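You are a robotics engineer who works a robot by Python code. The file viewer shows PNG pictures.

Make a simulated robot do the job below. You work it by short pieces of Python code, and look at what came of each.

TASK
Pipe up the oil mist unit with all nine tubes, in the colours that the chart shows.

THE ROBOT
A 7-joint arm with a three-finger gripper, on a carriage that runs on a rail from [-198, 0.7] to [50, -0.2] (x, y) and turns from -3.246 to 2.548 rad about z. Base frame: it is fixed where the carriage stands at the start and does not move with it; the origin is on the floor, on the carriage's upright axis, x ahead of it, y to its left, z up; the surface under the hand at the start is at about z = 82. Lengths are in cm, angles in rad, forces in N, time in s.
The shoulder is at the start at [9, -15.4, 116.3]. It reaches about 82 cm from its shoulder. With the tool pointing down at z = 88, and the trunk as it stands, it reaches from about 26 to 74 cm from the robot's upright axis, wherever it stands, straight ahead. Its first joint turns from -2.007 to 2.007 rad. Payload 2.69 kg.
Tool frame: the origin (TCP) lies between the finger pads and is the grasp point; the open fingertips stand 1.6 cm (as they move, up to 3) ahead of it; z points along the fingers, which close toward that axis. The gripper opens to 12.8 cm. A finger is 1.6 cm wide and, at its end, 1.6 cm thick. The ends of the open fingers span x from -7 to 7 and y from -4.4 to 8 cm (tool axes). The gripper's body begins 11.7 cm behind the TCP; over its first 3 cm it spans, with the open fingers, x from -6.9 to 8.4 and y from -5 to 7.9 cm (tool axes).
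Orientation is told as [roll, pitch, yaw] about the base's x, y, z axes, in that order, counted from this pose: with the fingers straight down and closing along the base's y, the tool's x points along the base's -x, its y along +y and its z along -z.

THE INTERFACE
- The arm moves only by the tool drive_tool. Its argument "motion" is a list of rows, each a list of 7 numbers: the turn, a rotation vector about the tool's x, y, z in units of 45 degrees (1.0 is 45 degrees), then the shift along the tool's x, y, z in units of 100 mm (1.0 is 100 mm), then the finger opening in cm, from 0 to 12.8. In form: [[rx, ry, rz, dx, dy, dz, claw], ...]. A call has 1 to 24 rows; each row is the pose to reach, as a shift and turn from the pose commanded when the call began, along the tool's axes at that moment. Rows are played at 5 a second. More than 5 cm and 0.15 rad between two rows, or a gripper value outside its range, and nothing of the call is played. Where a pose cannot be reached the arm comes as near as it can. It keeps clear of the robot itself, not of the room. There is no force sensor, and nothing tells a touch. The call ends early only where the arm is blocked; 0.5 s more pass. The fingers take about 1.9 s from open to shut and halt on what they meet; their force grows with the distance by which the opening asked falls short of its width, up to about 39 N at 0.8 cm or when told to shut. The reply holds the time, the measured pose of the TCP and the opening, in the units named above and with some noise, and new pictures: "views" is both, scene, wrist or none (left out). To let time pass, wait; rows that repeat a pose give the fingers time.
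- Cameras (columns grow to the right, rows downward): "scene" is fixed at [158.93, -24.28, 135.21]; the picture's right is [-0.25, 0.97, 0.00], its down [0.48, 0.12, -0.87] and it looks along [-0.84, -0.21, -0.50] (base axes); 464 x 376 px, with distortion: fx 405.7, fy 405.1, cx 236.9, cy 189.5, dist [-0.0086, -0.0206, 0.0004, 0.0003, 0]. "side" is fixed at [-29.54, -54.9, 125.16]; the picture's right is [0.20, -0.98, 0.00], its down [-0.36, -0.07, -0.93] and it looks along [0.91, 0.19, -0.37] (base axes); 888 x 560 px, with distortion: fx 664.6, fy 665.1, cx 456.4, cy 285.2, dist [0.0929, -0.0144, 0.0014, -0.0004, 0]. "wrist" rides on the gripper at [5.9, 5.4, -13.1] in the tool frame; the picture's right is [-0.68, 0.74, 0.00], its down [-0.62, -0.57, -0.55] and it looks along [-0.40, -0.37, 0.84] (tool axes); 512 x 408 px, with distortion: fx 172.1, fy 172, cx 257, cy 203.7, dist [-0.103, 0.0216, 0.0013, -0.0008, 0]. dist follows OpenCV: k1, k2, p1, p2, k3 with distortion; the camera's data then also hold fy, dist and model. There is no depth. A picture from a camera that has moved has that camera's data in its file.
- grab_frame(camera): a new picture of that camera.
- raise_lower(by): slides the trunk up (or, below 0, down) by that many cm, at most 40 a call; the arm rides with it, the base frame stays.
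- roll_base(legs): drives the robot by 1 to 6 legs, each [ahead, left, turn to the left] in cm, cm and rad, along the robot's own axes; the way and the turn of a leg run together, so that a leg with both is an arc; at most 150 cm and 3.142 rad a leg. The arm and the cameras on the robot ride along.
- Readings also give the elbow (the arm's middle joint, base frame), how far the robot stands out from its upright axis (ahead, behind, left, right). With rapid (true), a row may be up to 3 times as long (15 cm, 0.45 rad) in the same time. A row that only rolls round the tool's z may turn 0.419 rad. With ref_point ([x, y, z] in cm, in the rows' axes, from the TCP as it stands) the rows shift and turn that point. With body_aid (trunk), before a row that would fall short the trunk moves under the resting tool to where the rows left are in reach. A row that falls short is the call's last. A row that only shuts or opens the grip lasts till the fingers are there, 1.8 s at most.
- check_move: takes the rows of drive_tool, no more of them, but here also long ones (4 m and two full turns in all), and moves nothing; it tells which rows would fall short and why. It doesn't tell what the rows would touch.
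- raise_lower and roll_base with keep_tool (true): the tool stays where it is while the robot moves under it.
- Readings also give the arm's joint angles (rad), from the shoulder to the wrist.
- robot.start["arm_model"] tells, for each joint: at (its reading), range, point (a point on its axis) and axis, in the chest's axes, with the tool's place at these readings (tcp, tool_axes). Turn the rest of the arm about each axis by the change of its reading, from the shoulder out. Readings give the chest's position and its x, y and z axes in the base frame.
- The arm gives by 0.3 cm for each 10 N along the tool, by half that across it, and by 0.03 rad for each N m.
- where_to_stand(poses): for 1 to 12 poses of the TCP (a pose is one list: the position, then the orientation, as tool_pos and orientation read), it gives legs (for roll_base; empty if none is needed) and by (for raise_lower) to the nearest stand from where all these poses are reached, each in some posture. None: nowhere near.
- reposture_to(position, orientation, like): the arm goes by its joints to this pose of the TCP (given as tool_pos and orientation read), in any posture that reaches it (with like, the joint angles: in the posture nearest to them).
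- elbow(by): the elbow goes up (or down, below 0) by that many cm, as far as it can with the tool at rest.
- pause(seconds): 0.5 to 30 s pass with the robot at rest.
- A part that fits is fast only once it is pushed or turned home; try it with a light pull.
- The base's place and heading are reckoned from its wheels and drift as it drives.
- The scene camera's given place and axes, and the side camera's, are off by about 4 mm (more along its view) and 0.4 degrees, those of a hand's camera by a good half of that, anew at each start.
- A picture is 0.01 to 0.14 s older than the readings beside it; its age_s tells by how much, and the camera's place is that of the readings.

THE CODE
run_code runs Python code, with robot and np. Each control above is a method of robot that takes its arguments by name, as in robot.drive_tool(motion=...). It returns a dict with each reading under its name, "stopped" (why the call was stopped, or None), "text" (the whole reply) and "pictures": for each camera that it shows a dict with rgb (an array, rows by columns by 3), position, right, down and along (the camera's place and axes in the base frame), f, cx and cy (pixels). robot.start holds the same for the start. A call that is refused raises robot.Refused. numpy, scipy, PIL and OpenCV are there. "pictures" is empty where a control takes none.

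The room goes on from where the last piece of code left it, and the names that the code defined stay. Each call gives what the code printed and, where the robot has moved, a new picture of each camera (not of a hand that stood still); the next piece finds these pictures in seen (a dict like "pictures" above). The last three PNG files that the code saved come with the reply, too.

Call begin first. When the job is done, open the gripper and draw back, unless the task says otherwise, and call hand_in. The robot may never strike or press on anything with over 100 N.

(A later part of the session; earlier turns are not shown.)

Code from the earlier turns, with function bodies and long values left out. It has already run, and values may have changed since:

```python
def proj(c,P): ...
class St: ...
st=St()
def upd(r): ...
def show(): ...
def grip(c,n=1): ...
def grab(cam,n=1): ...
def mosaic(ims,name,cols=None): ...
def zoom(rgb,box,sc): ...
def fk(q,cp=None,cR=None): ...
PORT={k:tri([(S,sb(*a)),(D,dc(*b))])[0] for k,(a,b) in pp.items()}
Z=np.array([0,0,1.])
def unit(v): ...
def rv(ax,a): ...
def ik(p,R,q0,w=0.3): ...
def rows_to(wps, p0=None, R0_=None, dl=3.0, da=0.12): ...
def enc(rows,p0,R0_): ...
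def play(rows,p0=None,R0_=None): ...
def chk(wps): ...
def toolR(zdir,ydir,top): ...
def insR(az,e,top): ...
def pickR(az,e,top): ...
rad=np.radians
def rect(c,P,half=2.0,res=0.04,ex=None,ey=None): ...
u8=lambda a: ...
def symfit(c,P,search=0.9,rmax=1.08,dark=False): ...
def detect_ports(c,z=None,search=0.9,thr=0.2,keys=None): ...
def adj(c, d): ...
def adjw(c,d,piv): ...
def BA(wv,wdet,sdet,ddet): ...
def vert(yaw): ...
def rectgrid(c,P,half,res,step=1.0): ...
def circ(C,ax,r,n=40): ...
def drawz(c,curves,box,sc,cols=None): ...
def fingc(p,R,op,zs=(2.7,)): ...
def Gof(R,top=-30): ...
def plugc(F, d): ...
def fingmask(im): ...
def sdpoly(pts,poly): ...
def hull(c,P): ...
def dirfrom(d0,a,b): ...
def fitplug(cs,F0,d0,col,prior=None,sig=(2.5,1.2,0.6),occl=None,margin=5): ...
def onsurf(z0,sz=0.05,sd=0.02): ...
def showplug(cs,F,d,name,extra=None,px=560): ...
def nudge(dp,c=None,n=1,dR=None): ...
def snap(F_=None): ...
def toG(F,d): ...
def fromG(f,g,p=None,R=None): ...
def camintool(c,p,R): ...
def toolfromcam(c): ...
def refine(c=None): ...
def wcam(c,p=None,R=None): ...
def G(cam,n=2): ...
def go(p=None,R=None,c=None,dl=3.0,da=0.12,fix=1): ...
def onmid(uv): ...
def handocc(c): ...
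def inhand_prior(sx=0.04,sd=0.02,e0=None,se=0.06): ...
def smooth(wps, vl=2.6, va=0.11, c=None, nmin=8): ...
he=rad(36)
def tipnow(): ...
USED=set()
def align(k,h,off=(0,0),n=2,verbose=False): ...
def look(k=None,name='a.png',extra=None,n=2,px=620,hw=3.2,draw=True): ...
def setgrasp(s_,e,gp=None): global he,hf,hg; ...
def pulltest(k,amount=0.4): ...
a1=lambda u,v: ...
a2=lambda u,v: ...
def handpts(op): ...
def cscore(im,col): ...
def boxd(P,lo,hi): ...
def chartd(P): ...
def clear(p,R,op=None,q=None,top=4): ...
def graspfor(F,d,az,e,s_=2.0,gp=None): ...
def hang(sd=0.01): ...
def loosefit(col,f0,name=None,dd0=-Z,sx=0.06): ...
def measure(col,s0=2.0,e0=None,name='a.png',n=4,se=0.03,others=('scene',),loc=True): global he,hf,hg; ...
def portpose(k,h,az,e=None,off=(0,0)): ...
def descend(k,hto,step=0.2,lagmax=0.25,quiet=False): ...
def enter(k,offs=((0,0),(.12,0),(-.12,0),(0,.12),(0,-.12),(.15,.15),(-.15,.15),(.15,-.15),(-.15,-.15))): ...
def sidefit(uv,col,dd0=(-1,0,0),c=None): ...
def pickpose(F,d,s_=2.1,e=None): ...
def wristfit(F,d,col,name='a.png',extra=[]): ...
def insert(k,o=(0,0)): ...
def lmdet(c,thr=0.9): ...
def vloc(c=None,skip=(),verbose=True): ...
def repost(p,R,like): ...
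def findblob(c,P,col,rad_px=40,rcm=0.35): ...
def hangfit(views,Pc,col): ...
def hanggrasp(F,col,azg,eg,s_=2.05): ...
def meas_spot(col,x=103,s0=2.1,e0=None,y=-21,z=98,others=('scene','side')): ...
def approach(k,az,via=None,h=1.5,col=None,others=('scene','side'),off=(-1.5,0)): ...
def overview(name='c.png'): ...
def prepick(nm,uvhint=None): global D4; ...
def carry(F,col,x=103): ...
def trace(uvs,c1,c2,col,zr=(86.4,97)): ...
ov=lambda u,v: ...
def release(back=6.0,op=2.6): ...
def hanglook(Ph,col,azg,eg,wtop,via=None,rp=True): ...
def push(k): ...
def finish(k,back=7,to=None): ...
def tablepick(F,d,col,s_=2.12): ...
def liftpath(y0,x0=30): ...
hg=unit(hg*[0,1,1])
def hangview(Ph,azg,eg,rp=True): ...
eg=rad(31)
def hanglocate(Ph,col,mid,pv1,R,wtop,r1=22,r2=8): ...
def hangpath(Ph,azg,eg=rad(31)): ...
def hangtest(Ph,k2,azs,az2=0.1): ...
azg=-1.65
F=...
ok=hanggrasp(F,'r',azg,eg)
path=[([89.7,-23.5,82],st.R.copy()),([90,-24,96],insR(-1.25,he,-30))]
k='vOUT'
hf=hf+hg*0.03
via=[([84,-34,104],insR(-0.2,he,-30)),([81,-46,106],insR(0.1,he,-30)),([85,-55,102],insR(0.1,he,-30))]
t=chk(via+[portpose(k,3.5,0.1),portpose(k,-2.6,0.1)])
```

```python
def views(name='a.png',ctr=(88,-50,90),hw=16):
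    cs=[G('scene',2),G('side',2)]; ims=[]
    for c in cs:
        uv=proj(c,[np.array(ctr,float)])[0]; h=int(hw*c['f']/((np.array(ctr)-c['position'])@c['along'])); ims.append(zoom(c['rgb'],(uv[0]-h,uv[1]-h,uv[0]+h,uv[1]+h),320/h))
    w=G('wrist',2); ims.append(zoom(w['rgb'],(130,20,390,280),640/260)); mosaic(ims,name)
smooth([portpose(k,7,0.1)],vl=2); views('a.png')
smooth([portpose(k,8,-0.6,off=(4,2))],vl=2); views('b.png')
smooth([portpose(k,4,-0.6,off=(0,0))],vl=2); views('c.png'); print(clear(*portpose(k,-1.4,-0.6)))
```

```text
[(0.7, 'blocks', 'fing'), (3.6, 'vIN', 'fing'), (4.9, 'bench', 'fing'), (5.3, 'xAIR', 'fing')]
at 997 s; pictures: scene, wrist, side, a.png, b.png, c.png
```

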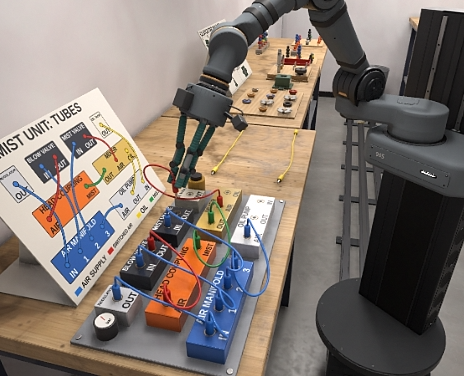

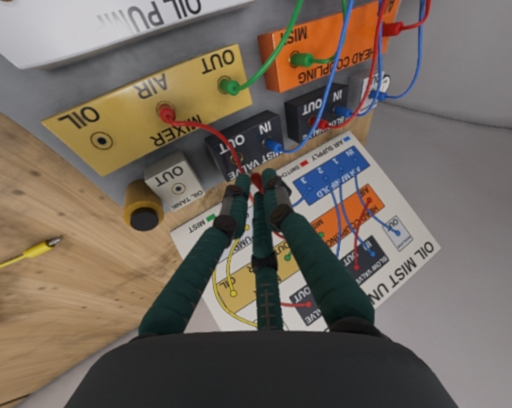

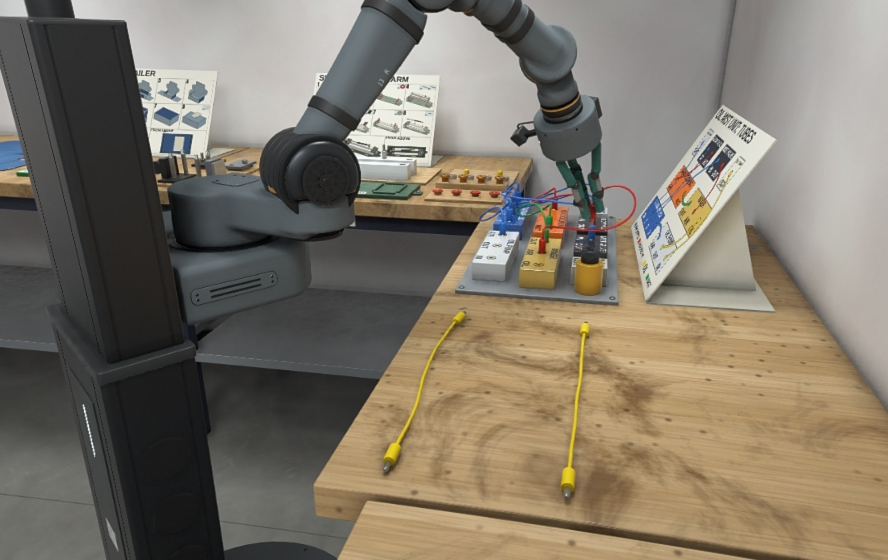

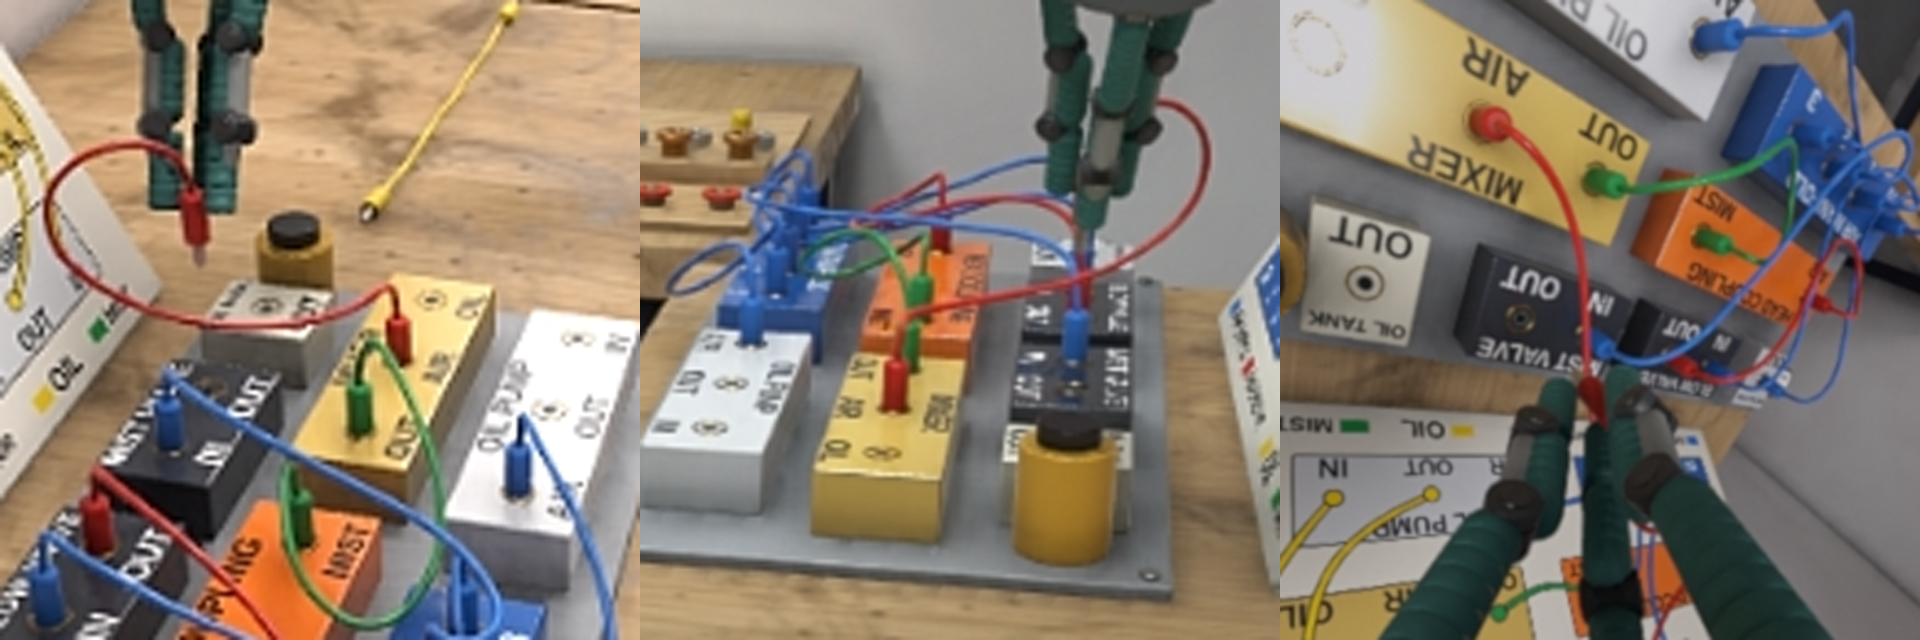

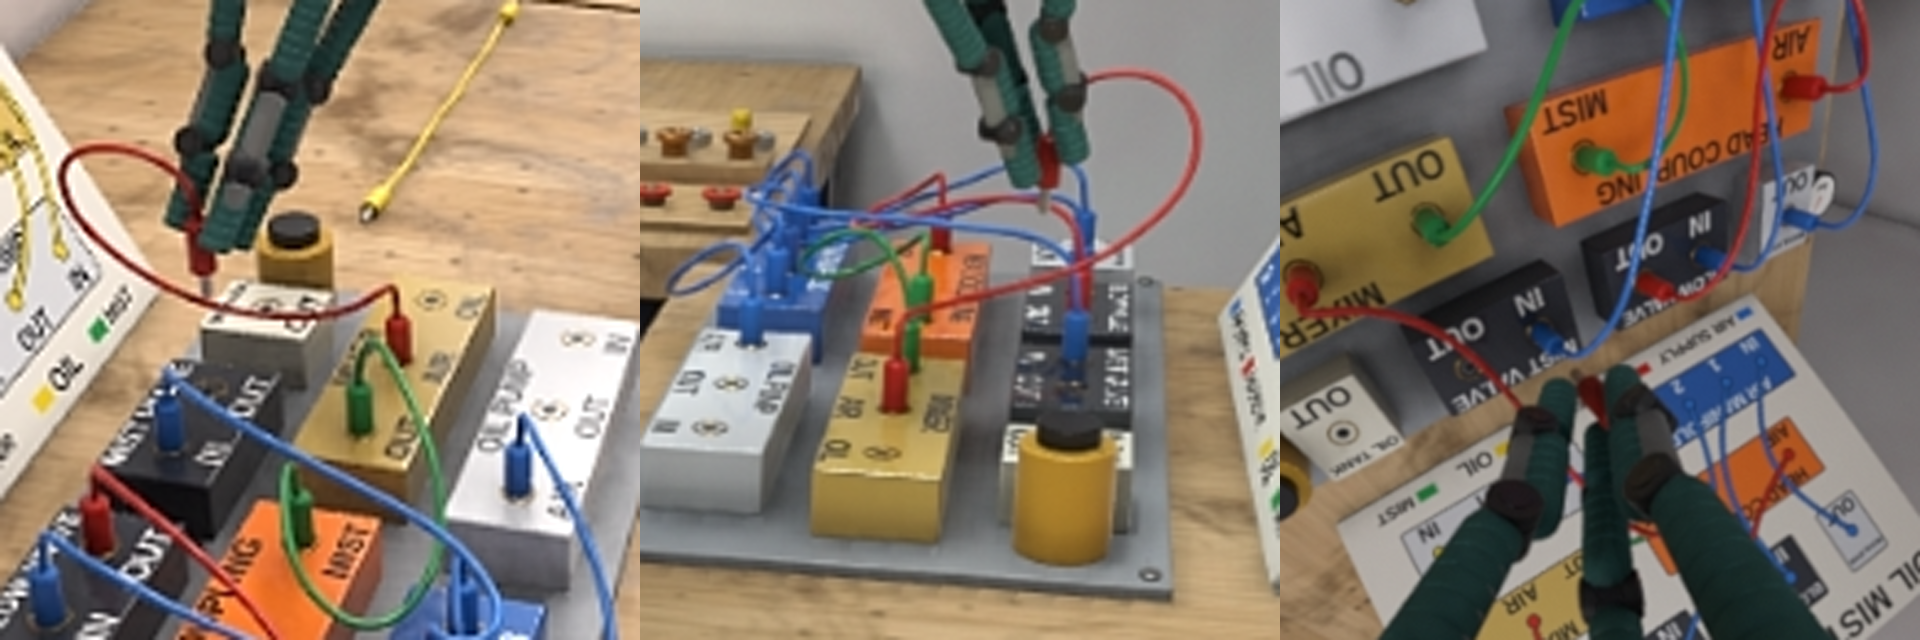

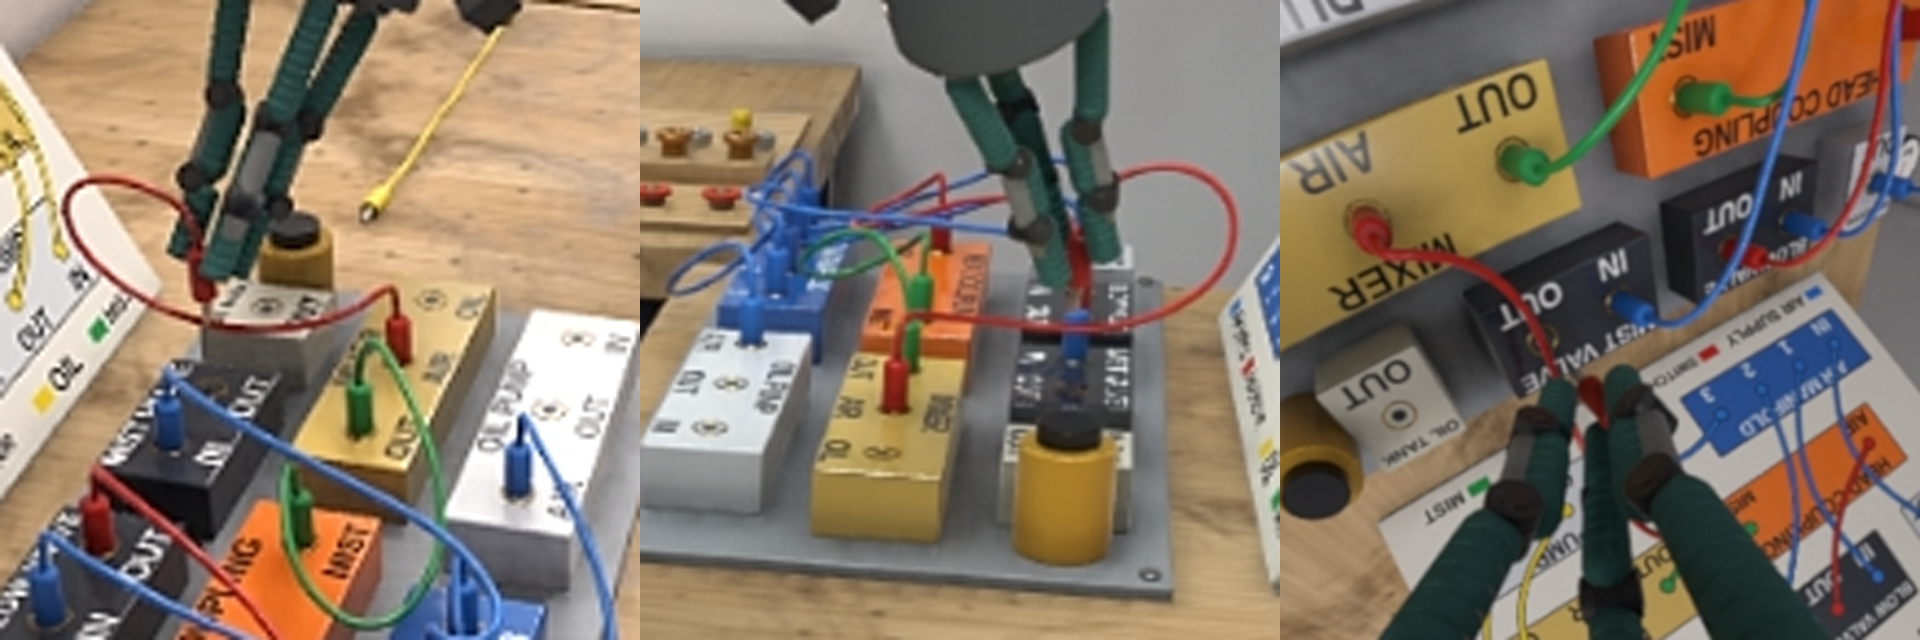

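```python
path=[portpose(k,8,-0.5),portpose(k,9,0.1,off=(-4,1)),portpose(k,8,0.7,off=(-3,0)),portpose(k,5,0.7,off=(-1,0))]
t=chk(path+[portpose(k,-2.6,0.7)]); print(t)
q=st.q.copy()
for p_,R_ in path+[portpose(k,-1.4,0.7)]:
    q,er=ik(np.array(p_,float),R_,q); print(np.round(p_),q.round(2),round(er,2),clear(np.array(p_,float),R_,q=q,top=6))
```

```text
every row is in reach
[ 88. -55.  99.] [ 1.14 -0.95  0.46  1.55  0.1   0.78 -0.23] 0.0 [(9.2, 'vIN', 'fing'), (10.1, 'blocks', 'fing'), (10.6, 'xOUT', 'fing'), (10.8, 'xAIR', 'fing'), (11.7, 'tank', 'fing'), (14.3, 'bench', 'fing')]
[ 84. -55. 100.] [ 1.2  -0.8   0.61  1.24  0.15  1.35 -1.21] 0.0 [(9.5, 'tank', 'fing'), (10.9, 'xAIR', 'fing'), (11.1, 'blocks', 'fing'), (12.3, 'xOUT', 'fing'), (12.5, 'vIN', 'fing'), (15.3, 'bench', 'fing')]
[ 85. -57.  99.] [ 0.6  -0.02  1.1   0.3  -0.46  2.48 -2.25] 0.0 [(9.7, 'tank', 'fing'), (10.1, 'blocks', 'fing'), (10.8, 'vIN', 'fing'), (11.1, 'xAIR', 'fing'), (12.1, 'xOUT', 'fing'), (12.3, 'chart', 'body')]
[ 87. -57.  96.] [ 0.47  0.1   1.09  0.45 -0.32  2.24 -2.16] 0.0 [(7.1, 'blocks', 'fing'), (7.2, 'vIN', 'fing'), (9.2, 'tank', 'fing'), (9.4, 'xAIR', 'fing'), (9.4, 'xOUT', 'fing'), (10.8, 'chart', 'body')]
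[ 88. -57.  90.] [ 0.29  0.33  1.15  0.59 -0.2   1.99 -2.14] 0.0 [(0.7, 'blocks', 'fing'), (3.5, 'vIN', 'fing'), (4.9, 'bench', 'fing'), (7.1, 'xOUT', 'fing'), (7.4, 'tank', 'fing'), (7.6, 'chart', 'body')]
at 997 s; pictures: scene, wrist, side
```

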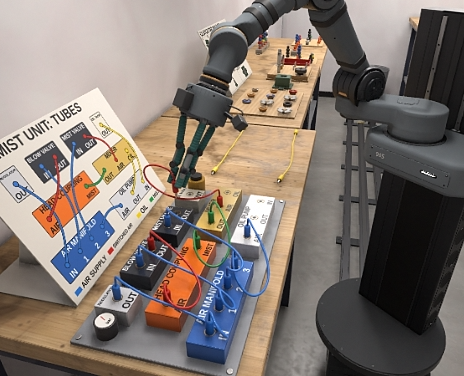

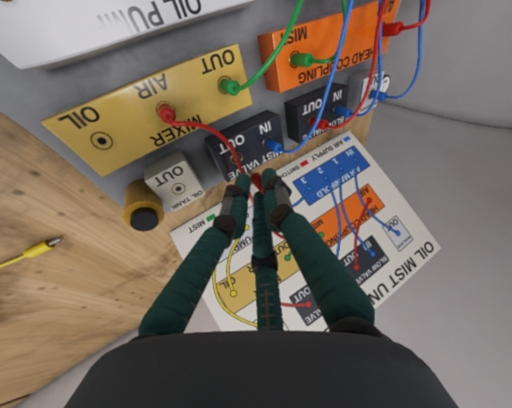

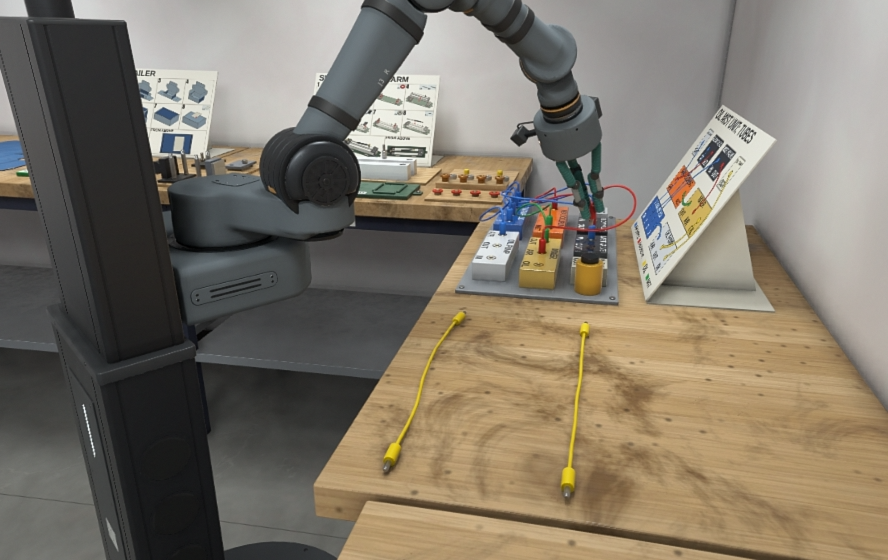

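```python
smooth([portpose(k,8,-0.5),portpose(k,9,0.1,off=(-4,1)),portpose(k,8,0.55,off=(-3,1))],vl=2); views('a.png')
smooth([portpose(k,4,0.55,off=(-1.5,0)),portpose(k,1.5,0.55,off=(-0.5,0))],vl=2); views('b.png'); show()
```

```text
t 1003.5 p [ 87.606 -56.574  92.9  ] o [0.292, -0.43, -0.039] open 1.68 q [ 0.944 -0.506  1.018  0.75  -0.028  1.754 -1.752] elbow [65.76, -42.94, 118.56] base [50.03, -0.06, -0.665] chest [49.79, -0.3, 106.38]
at 1003 s; pictures: scene, wrist, side, a.png, b.png
```

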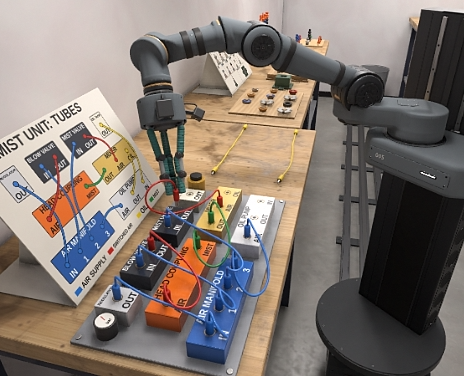

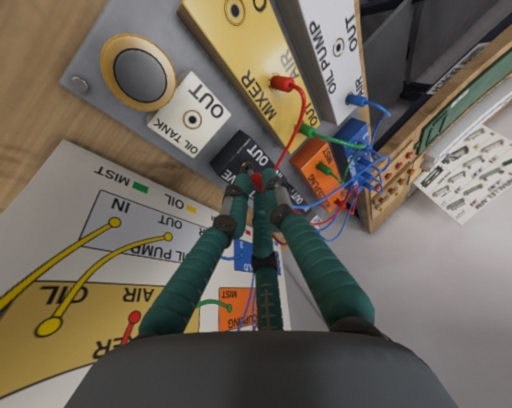

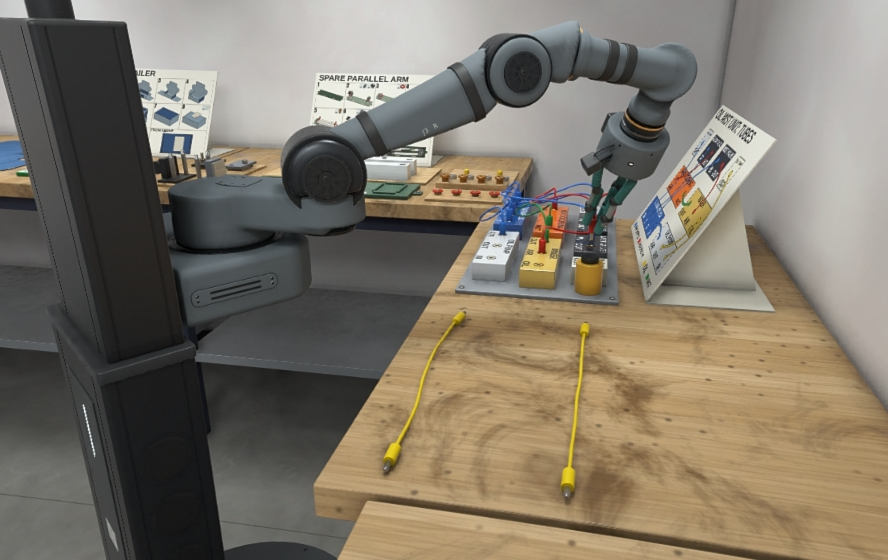

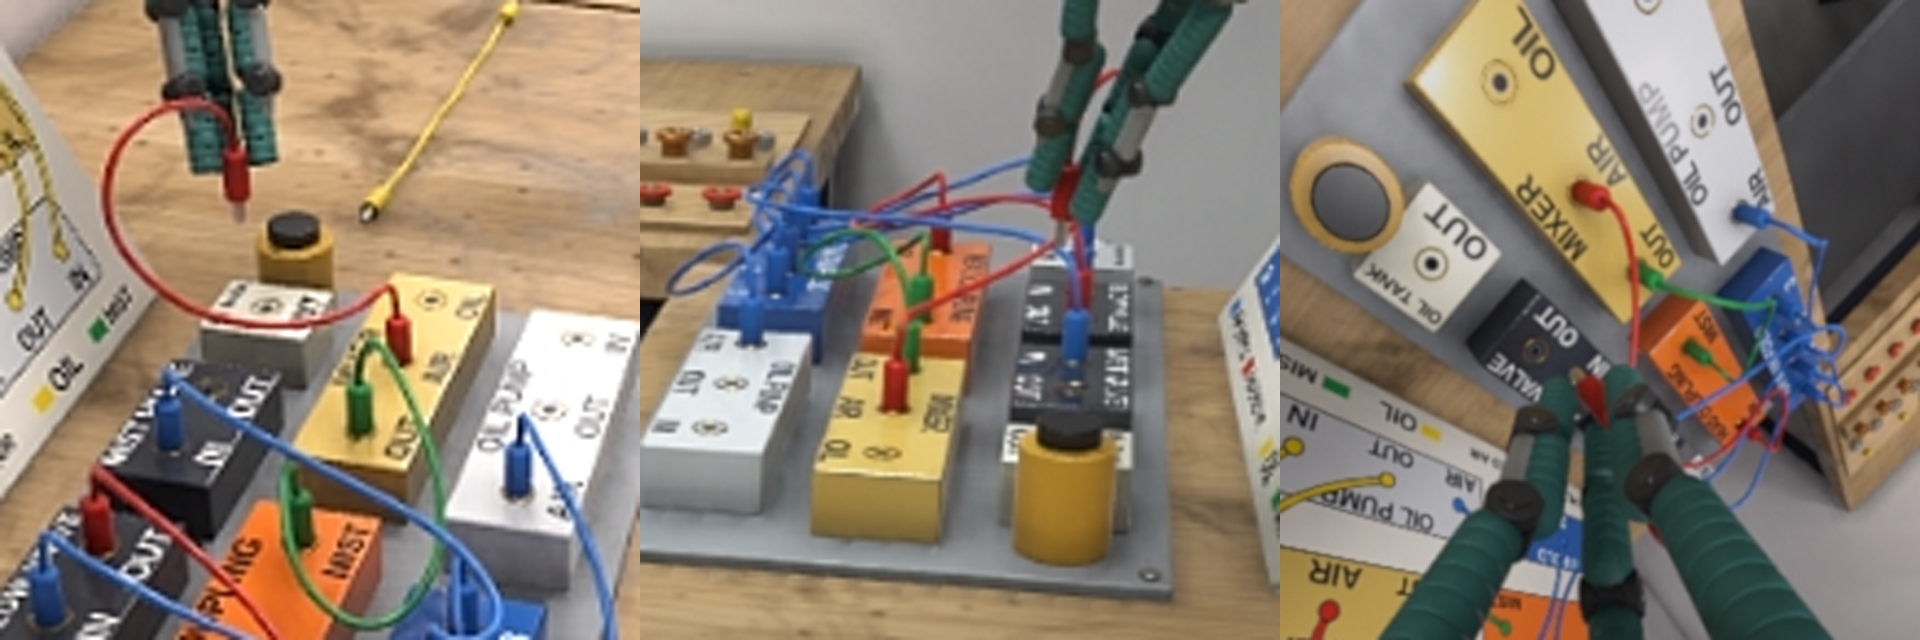

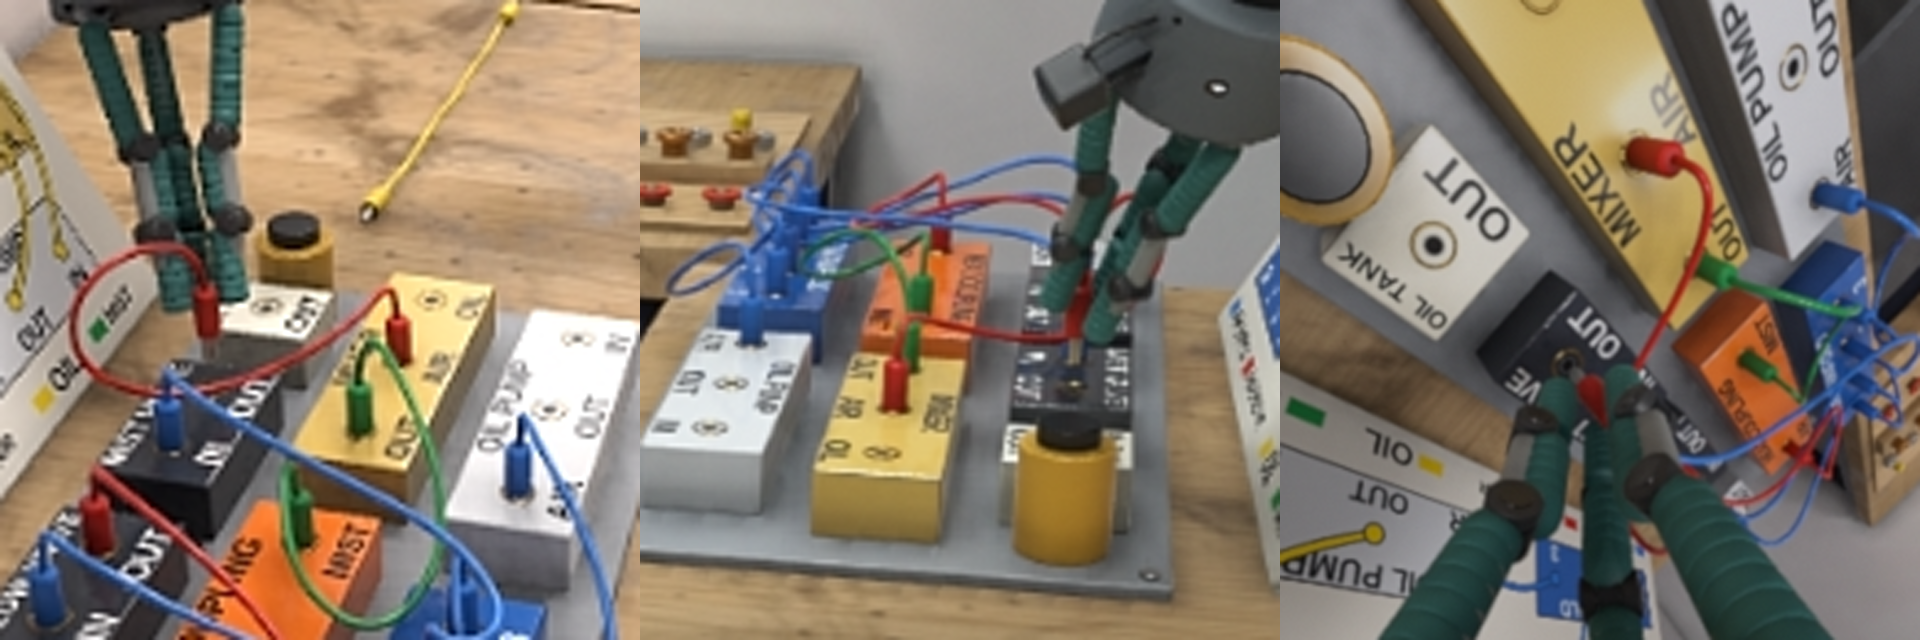

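```python
go(*portpose(k,0.9,0.55),dl=0.5,fix=0); align(k,0.5,verbose=True); look(k,n=3)
```

```text
vloc ['pOUT', 'tOUT'] 14 [ 0.03 -0.02  0.01] [ 0.1 -1.  -0.2] rms 0.71
 vloc ['pOUT', 'tOUT'] 11 [-0.02  0.08  0.02] [ 0.  -0.5 -0.1] rms 0.76
 vloc ['pOUT', 'tOUT'] 13 [ 0.01  0.04 -0.02] [-0.2 -0.6 -0.9] rms 0.78
aligned [ 0.04 -0.07  0.45]
at 1005 s; pictures: scene, wrist, side, a.png
```

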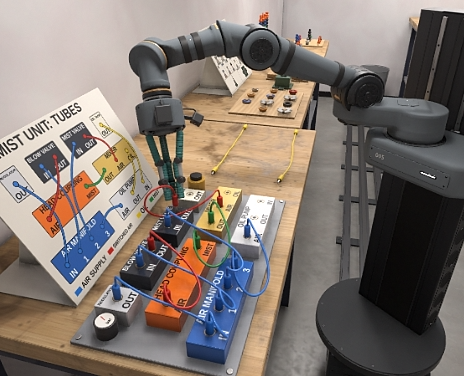

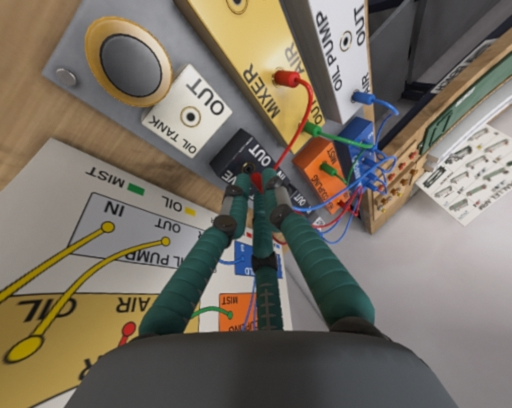

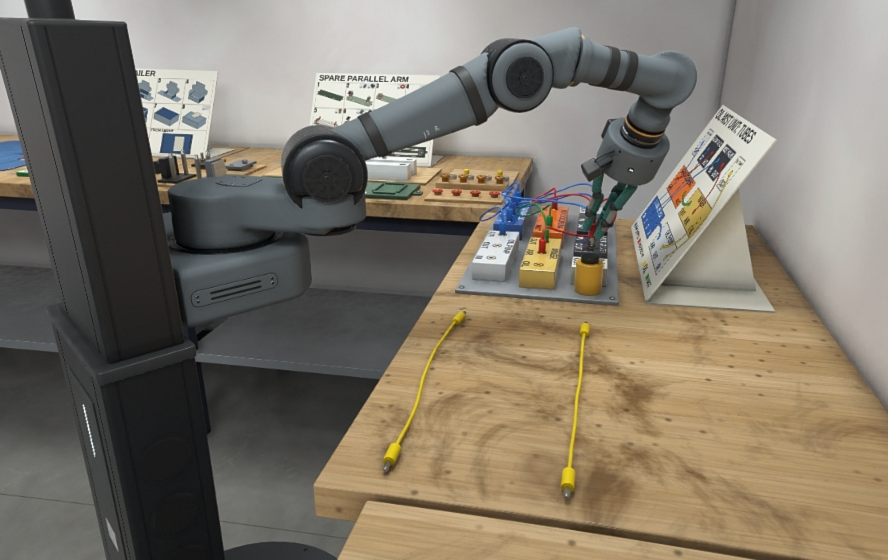

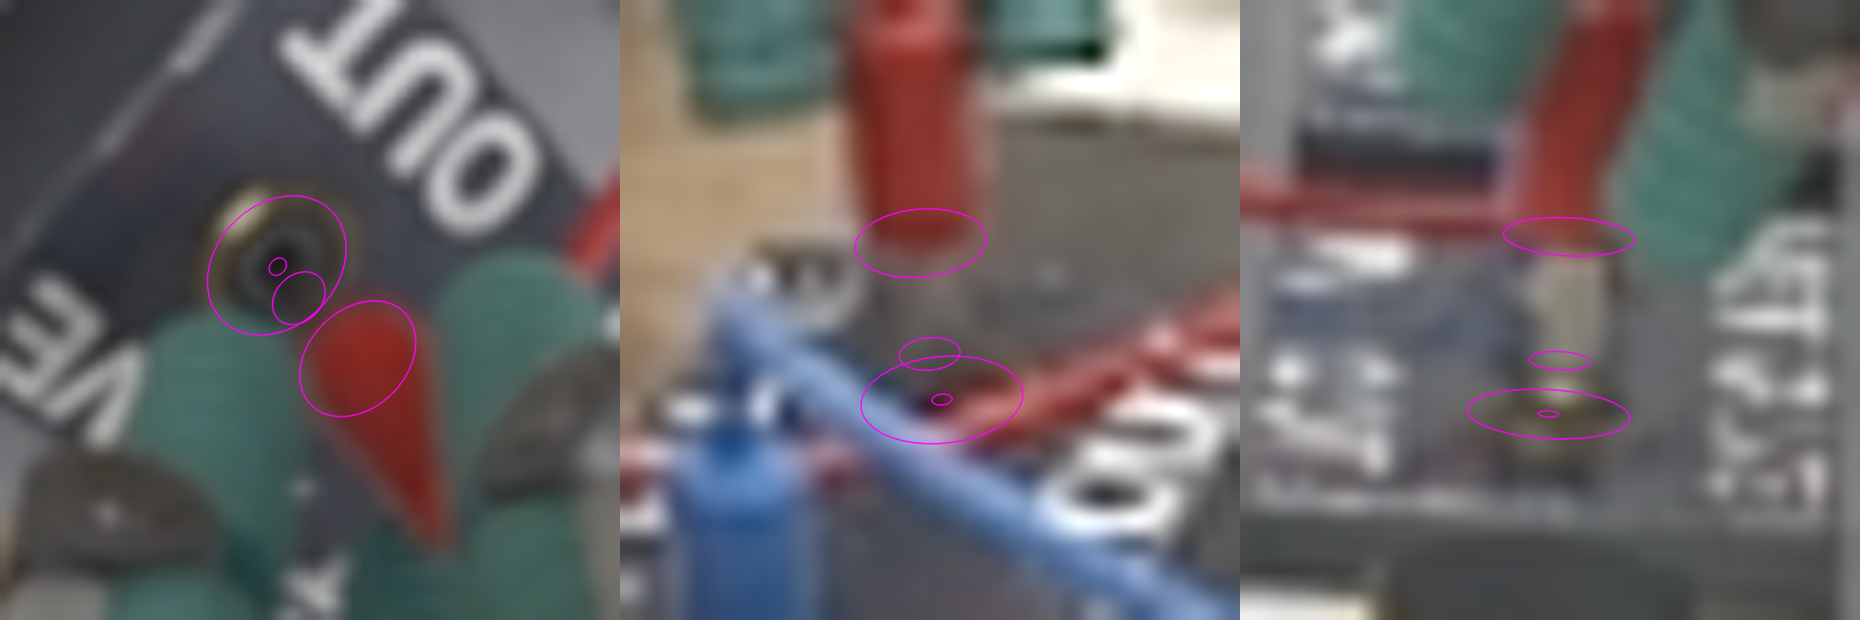

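```python
ok=insert(k,(0.03,0.08)); print(ok,st.depth,st.lag)
```

```text
aligned [0.   0.07 0.3 ]
tip/lag 0.08/-0.04 0.03/0.08 -0.15/0.07 -0.27/0.13 -0.39/0.19 -0.52/0.23 xy [0.18 0.06] open 1.68
tip/lag -0.80/0.15 -0.86/0.29 -0.94/0.41 -1.00/0.55 -1.08/0.67 -1.40/0.55 -1.50/0.65 -1.49/0.86 -1.50/1.05 xy [0.16 0.06] open 1.68
True -1.4988560897901806 1.0511439102098197
at 1013 s; pictures: scene, wrist, side, a.png
```

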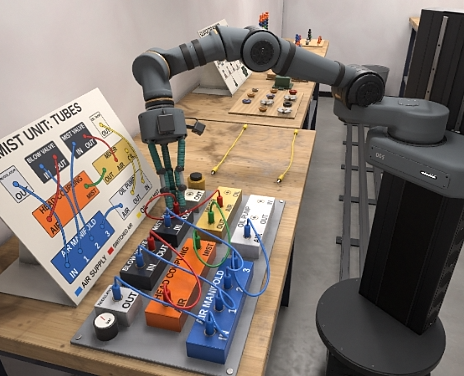

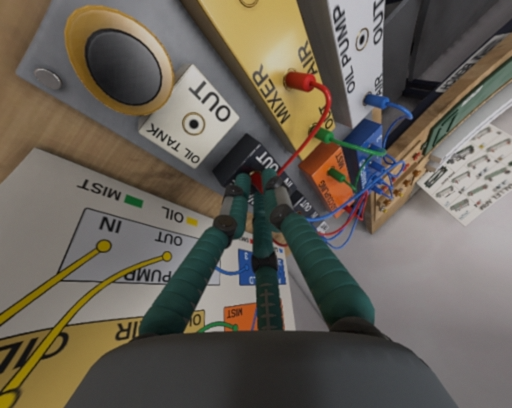

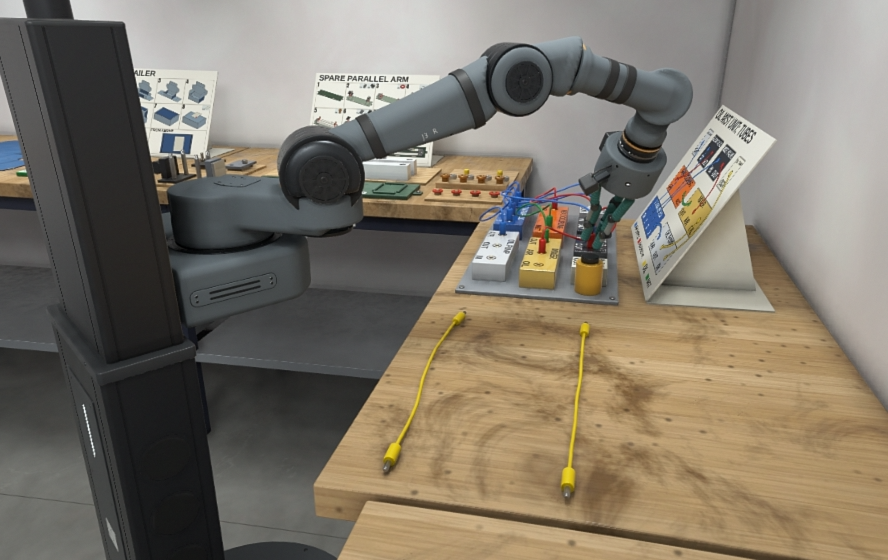

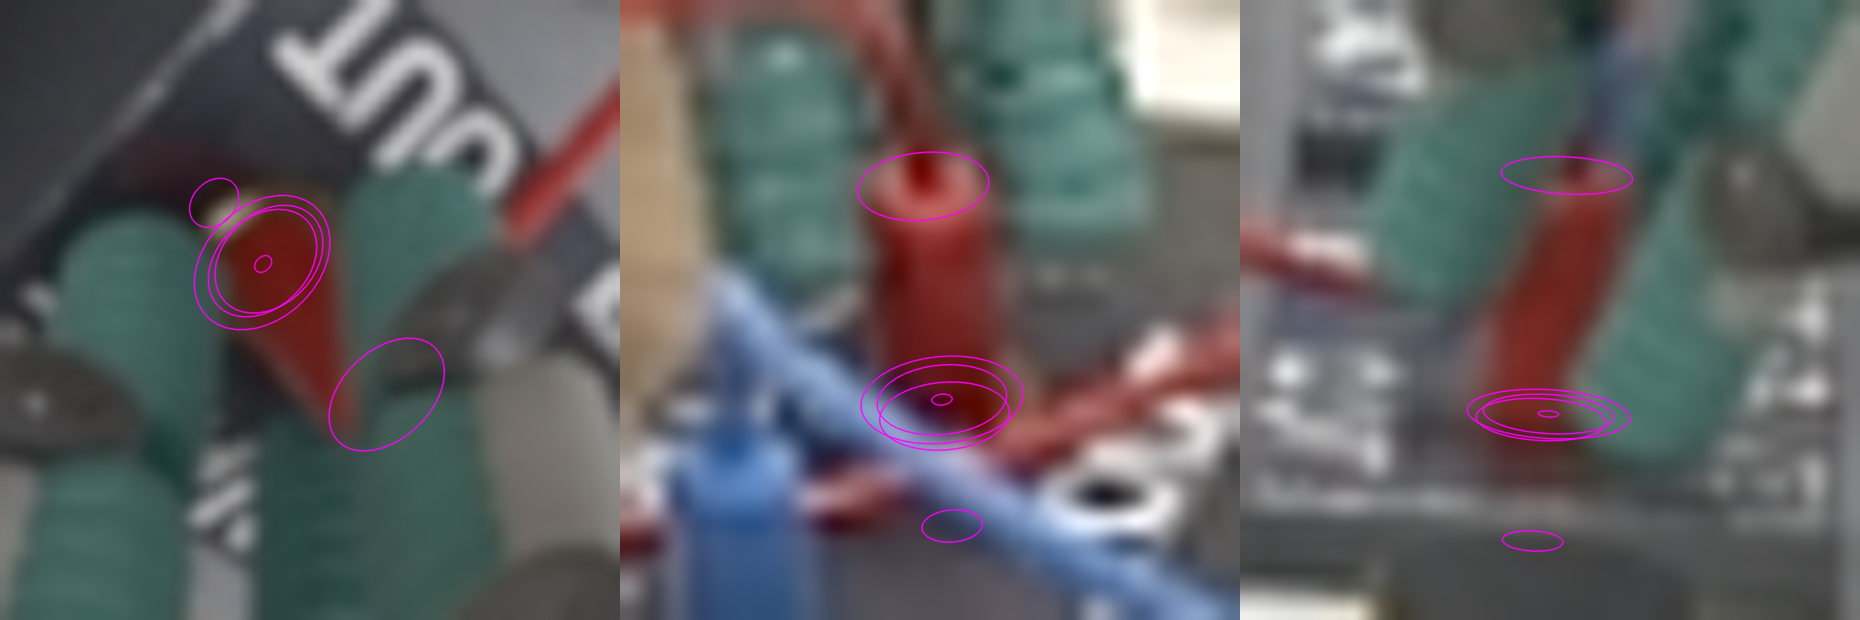

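```python
pulltest(k); release(5); USED.add(k); print(st.r['stopped'],clear(st.p,st.R,q=st.q))
look(k,n=3,extra=plugc(PORT[k],-Z)[:2],name='b.png',px=480)
smooth([([83,-55,99],insR(0.2,rad(28),-30)),([76,-47,105],insR(-0.4,rad(24),-30))]); sc,wtop=overview()
```

```text
pull: pushed -1.50 eased -1.55 pulled -1.51 (cmd -1.10)
None [(4.6, 'vOUT', 'fing'), (4.9, 'blocks', 'fing'), (5.8, 'tank', 'fing'), (7.4, 'vIN', 'fing')]
at 1022 s; pictures: scene, wrist, side, b.png, c.png
```

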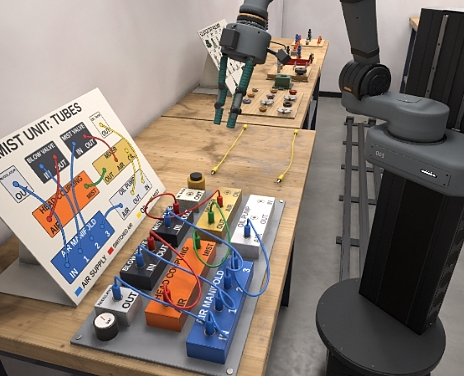

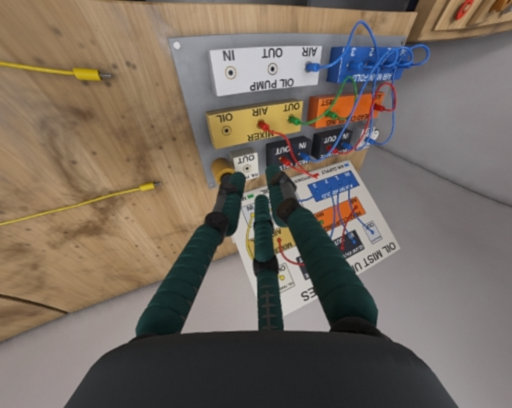

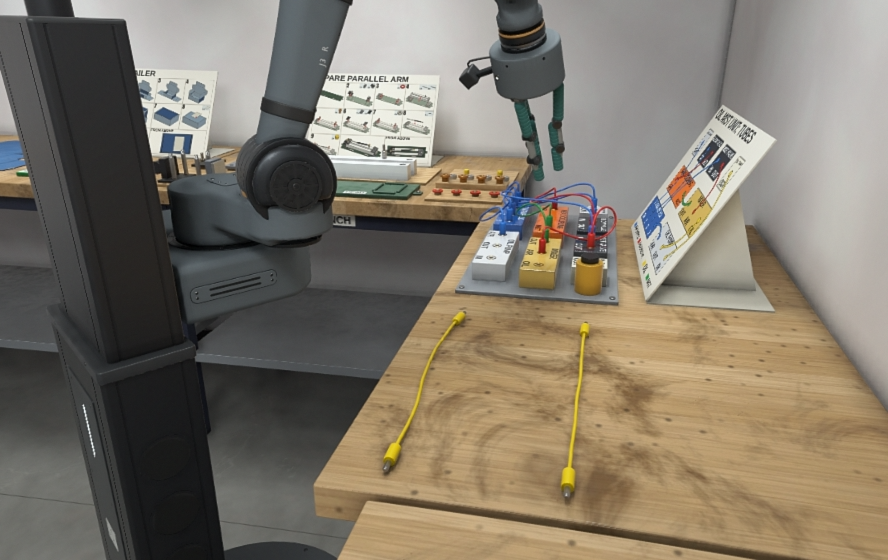

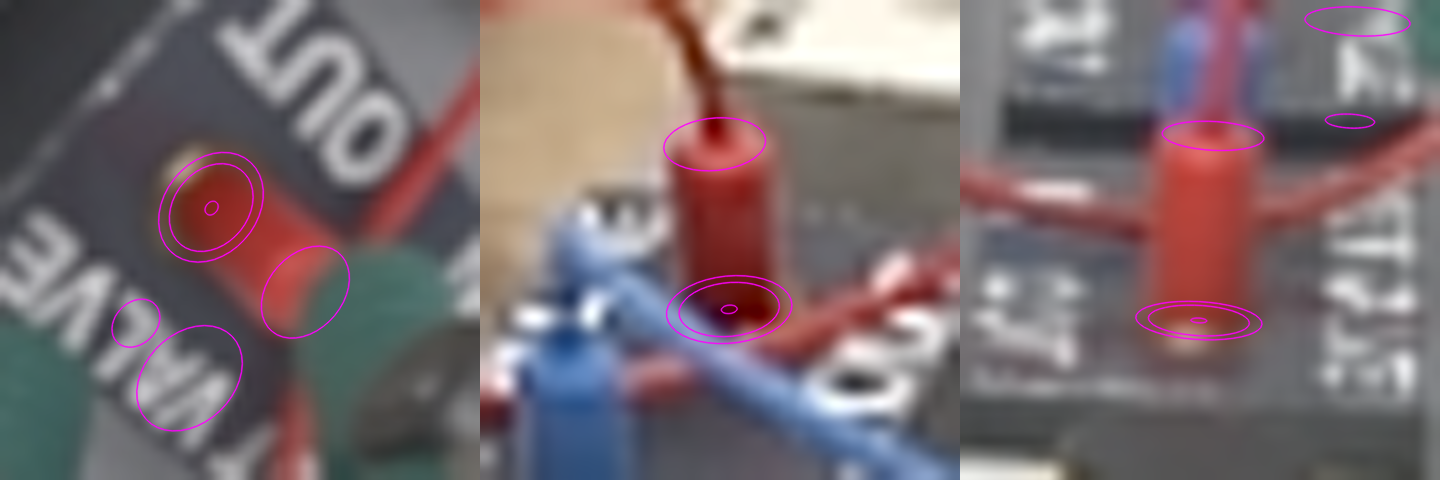

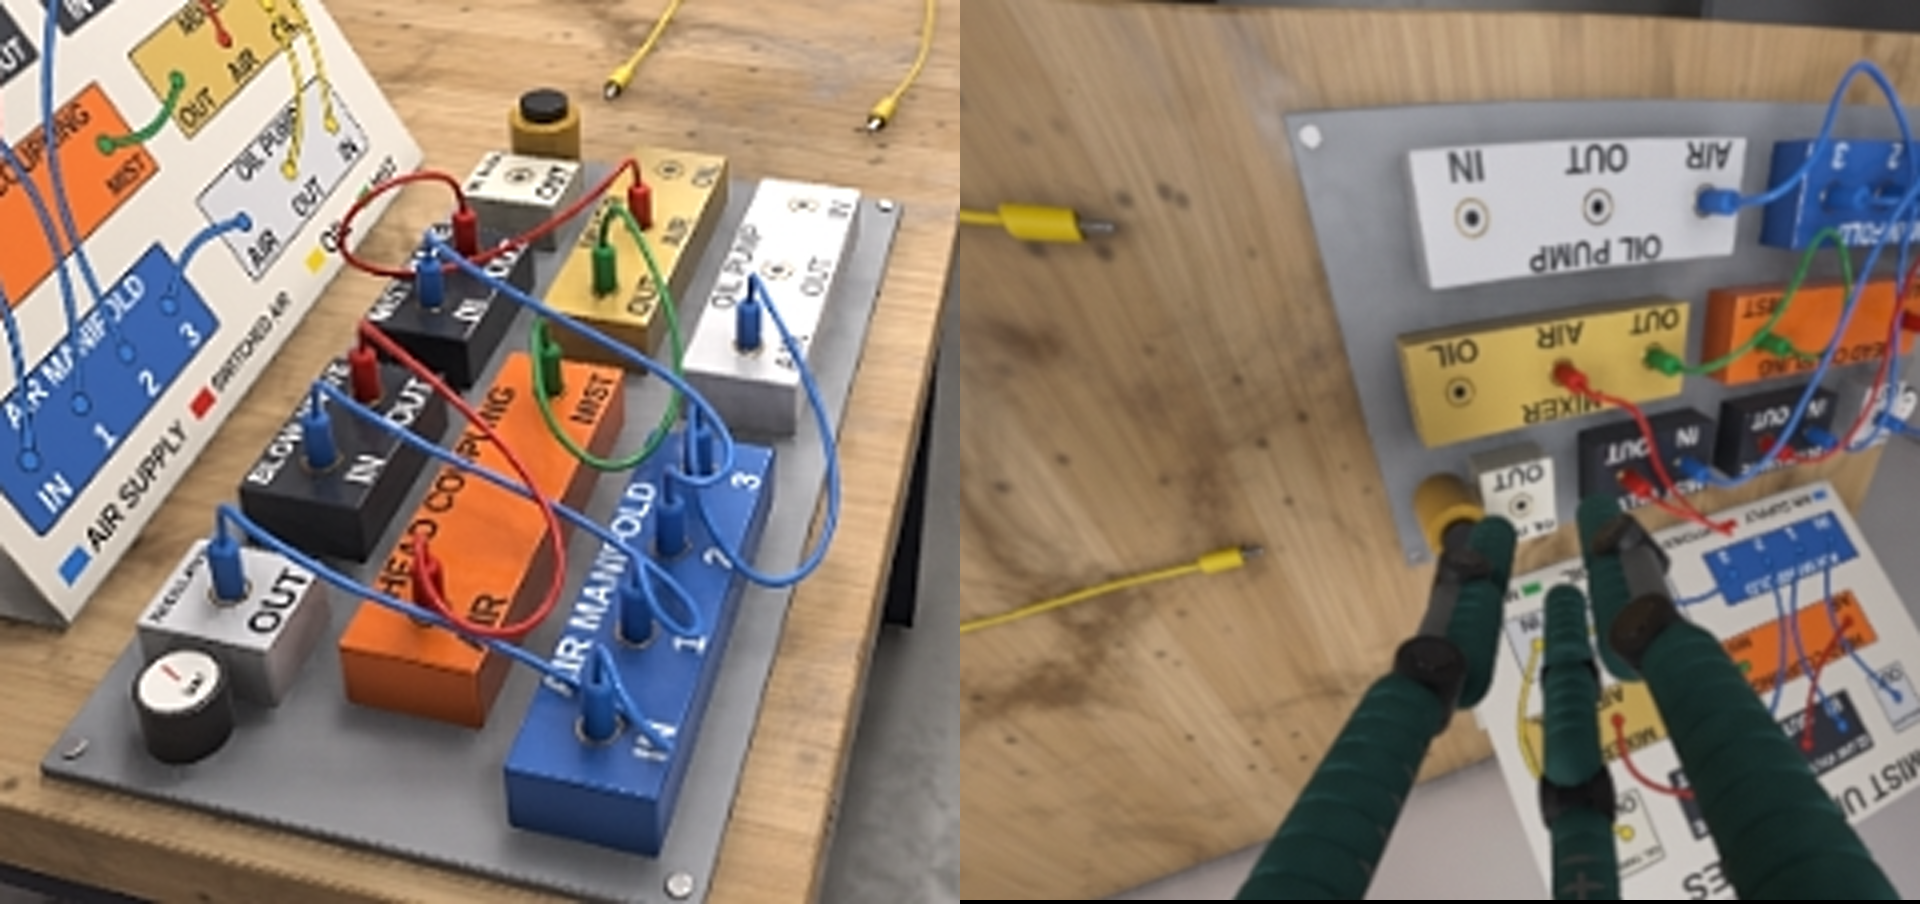

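```python
F,d=prepick('y2'); print(F,d)
```

```text
side [ 25.4   -36.473  82.746] [-1.    -0.03   0.005] 0.07
every row is in reach [(-0.1, 'bench', 'fing'), (4.0, 'frame', 'fing'), (4.0, 'leg0', 'fing'), (4.8, 'bench0', 'fing')]
t 1029.6 p [ 35.077 -36.234  87.861] o [-0.682, 0.826, -0.808] open 2.35 q [ 1.7   -1.445  0.723  2.384 -1.267  1.218  0.161] elbow [56.37, -32.13, 125.84] base [50.03, -0.06, -0.665] chest [49.79, -0.34, 106.75]
wrist [ 25.719 -36.386  82.719] [-1.    -0.008 -0.001] 0.16
[ 25.559 -36.429  82.733] [-1.    -0.019  0.   ]
at 1030 s; pictures: scene, wrist, side, a.png
```

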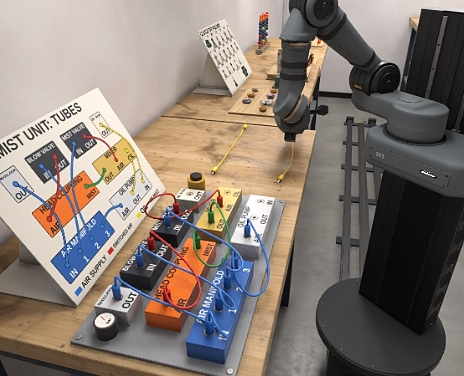

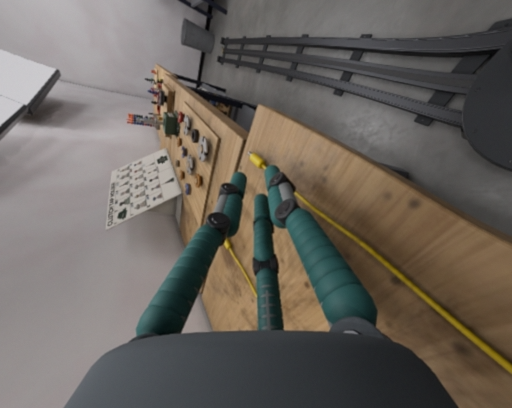

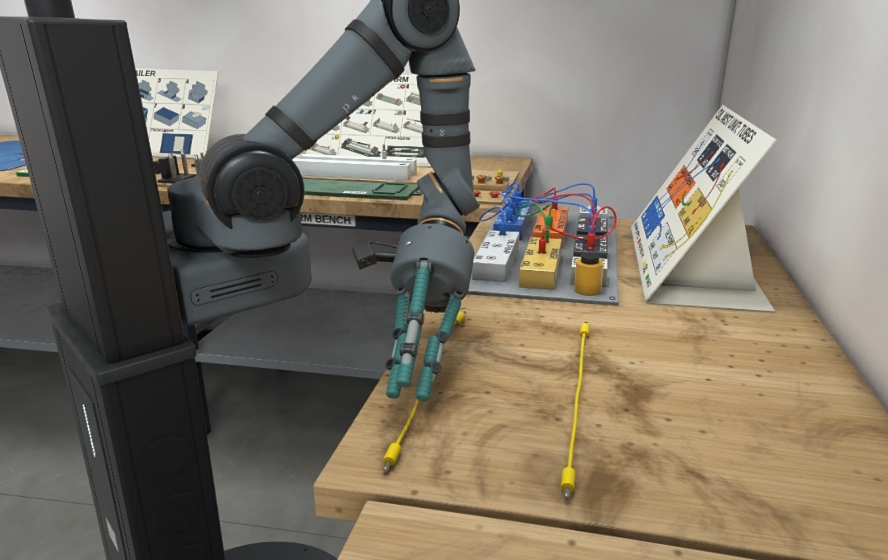

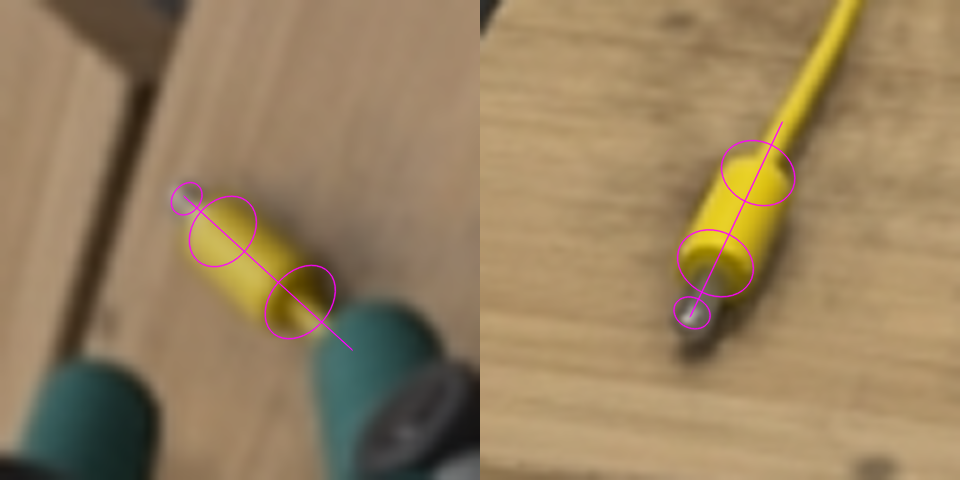

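```python
def carry2(F,col,x=88,y=-22):
    path=liftpath(min(F[1],-40),F[0]+3)+[([80,-31,119],insR(-0.2,he,-30)),([x,y-1,117],insR(-0.3,he,-30))]
    t=chk(path+[([x,y,98],insR(-0.5,he,-30))]); print(t)
    if not t.startswith('every'): return False
    if not smooth(path[:4]): return False
    if not smooth(path[4:]): return False
    meas_spot(col,x,y=y); show(); return True
if tablepick(F,d,'y'): carry2(F,'y',90)
```

```text
down [-0.07  0.01  0.16]
open 1.67
every row is in reach
 vloc ['tOUT'] 1 [ 0.07 -0.06  0.06] [-0.7  0.1  0.6] rms 0.56
f [-0.011  0.253  4.575] e 32.0 lat -0.0 tip x -0.01 n -2.21 s 5.21 pinch s 2.04 z 2.84 3rd clear 0.41 err 0.16 open 1.67
t 1055.0 p [ 90.185 -22.11   97.998] o [0.297, -0.479, -1.096] open 1.67 q [ 0.443 -1.307 -0.222  2.58  -0.972  0.559  1.766] elbow [58.51, -18.47, 135.77] base [50.03, -0.06, -0.665] chest [49.7, -0.15, 107.05]
at 1056 s; pictures: scene, wrist, side, a.png, b.png
```

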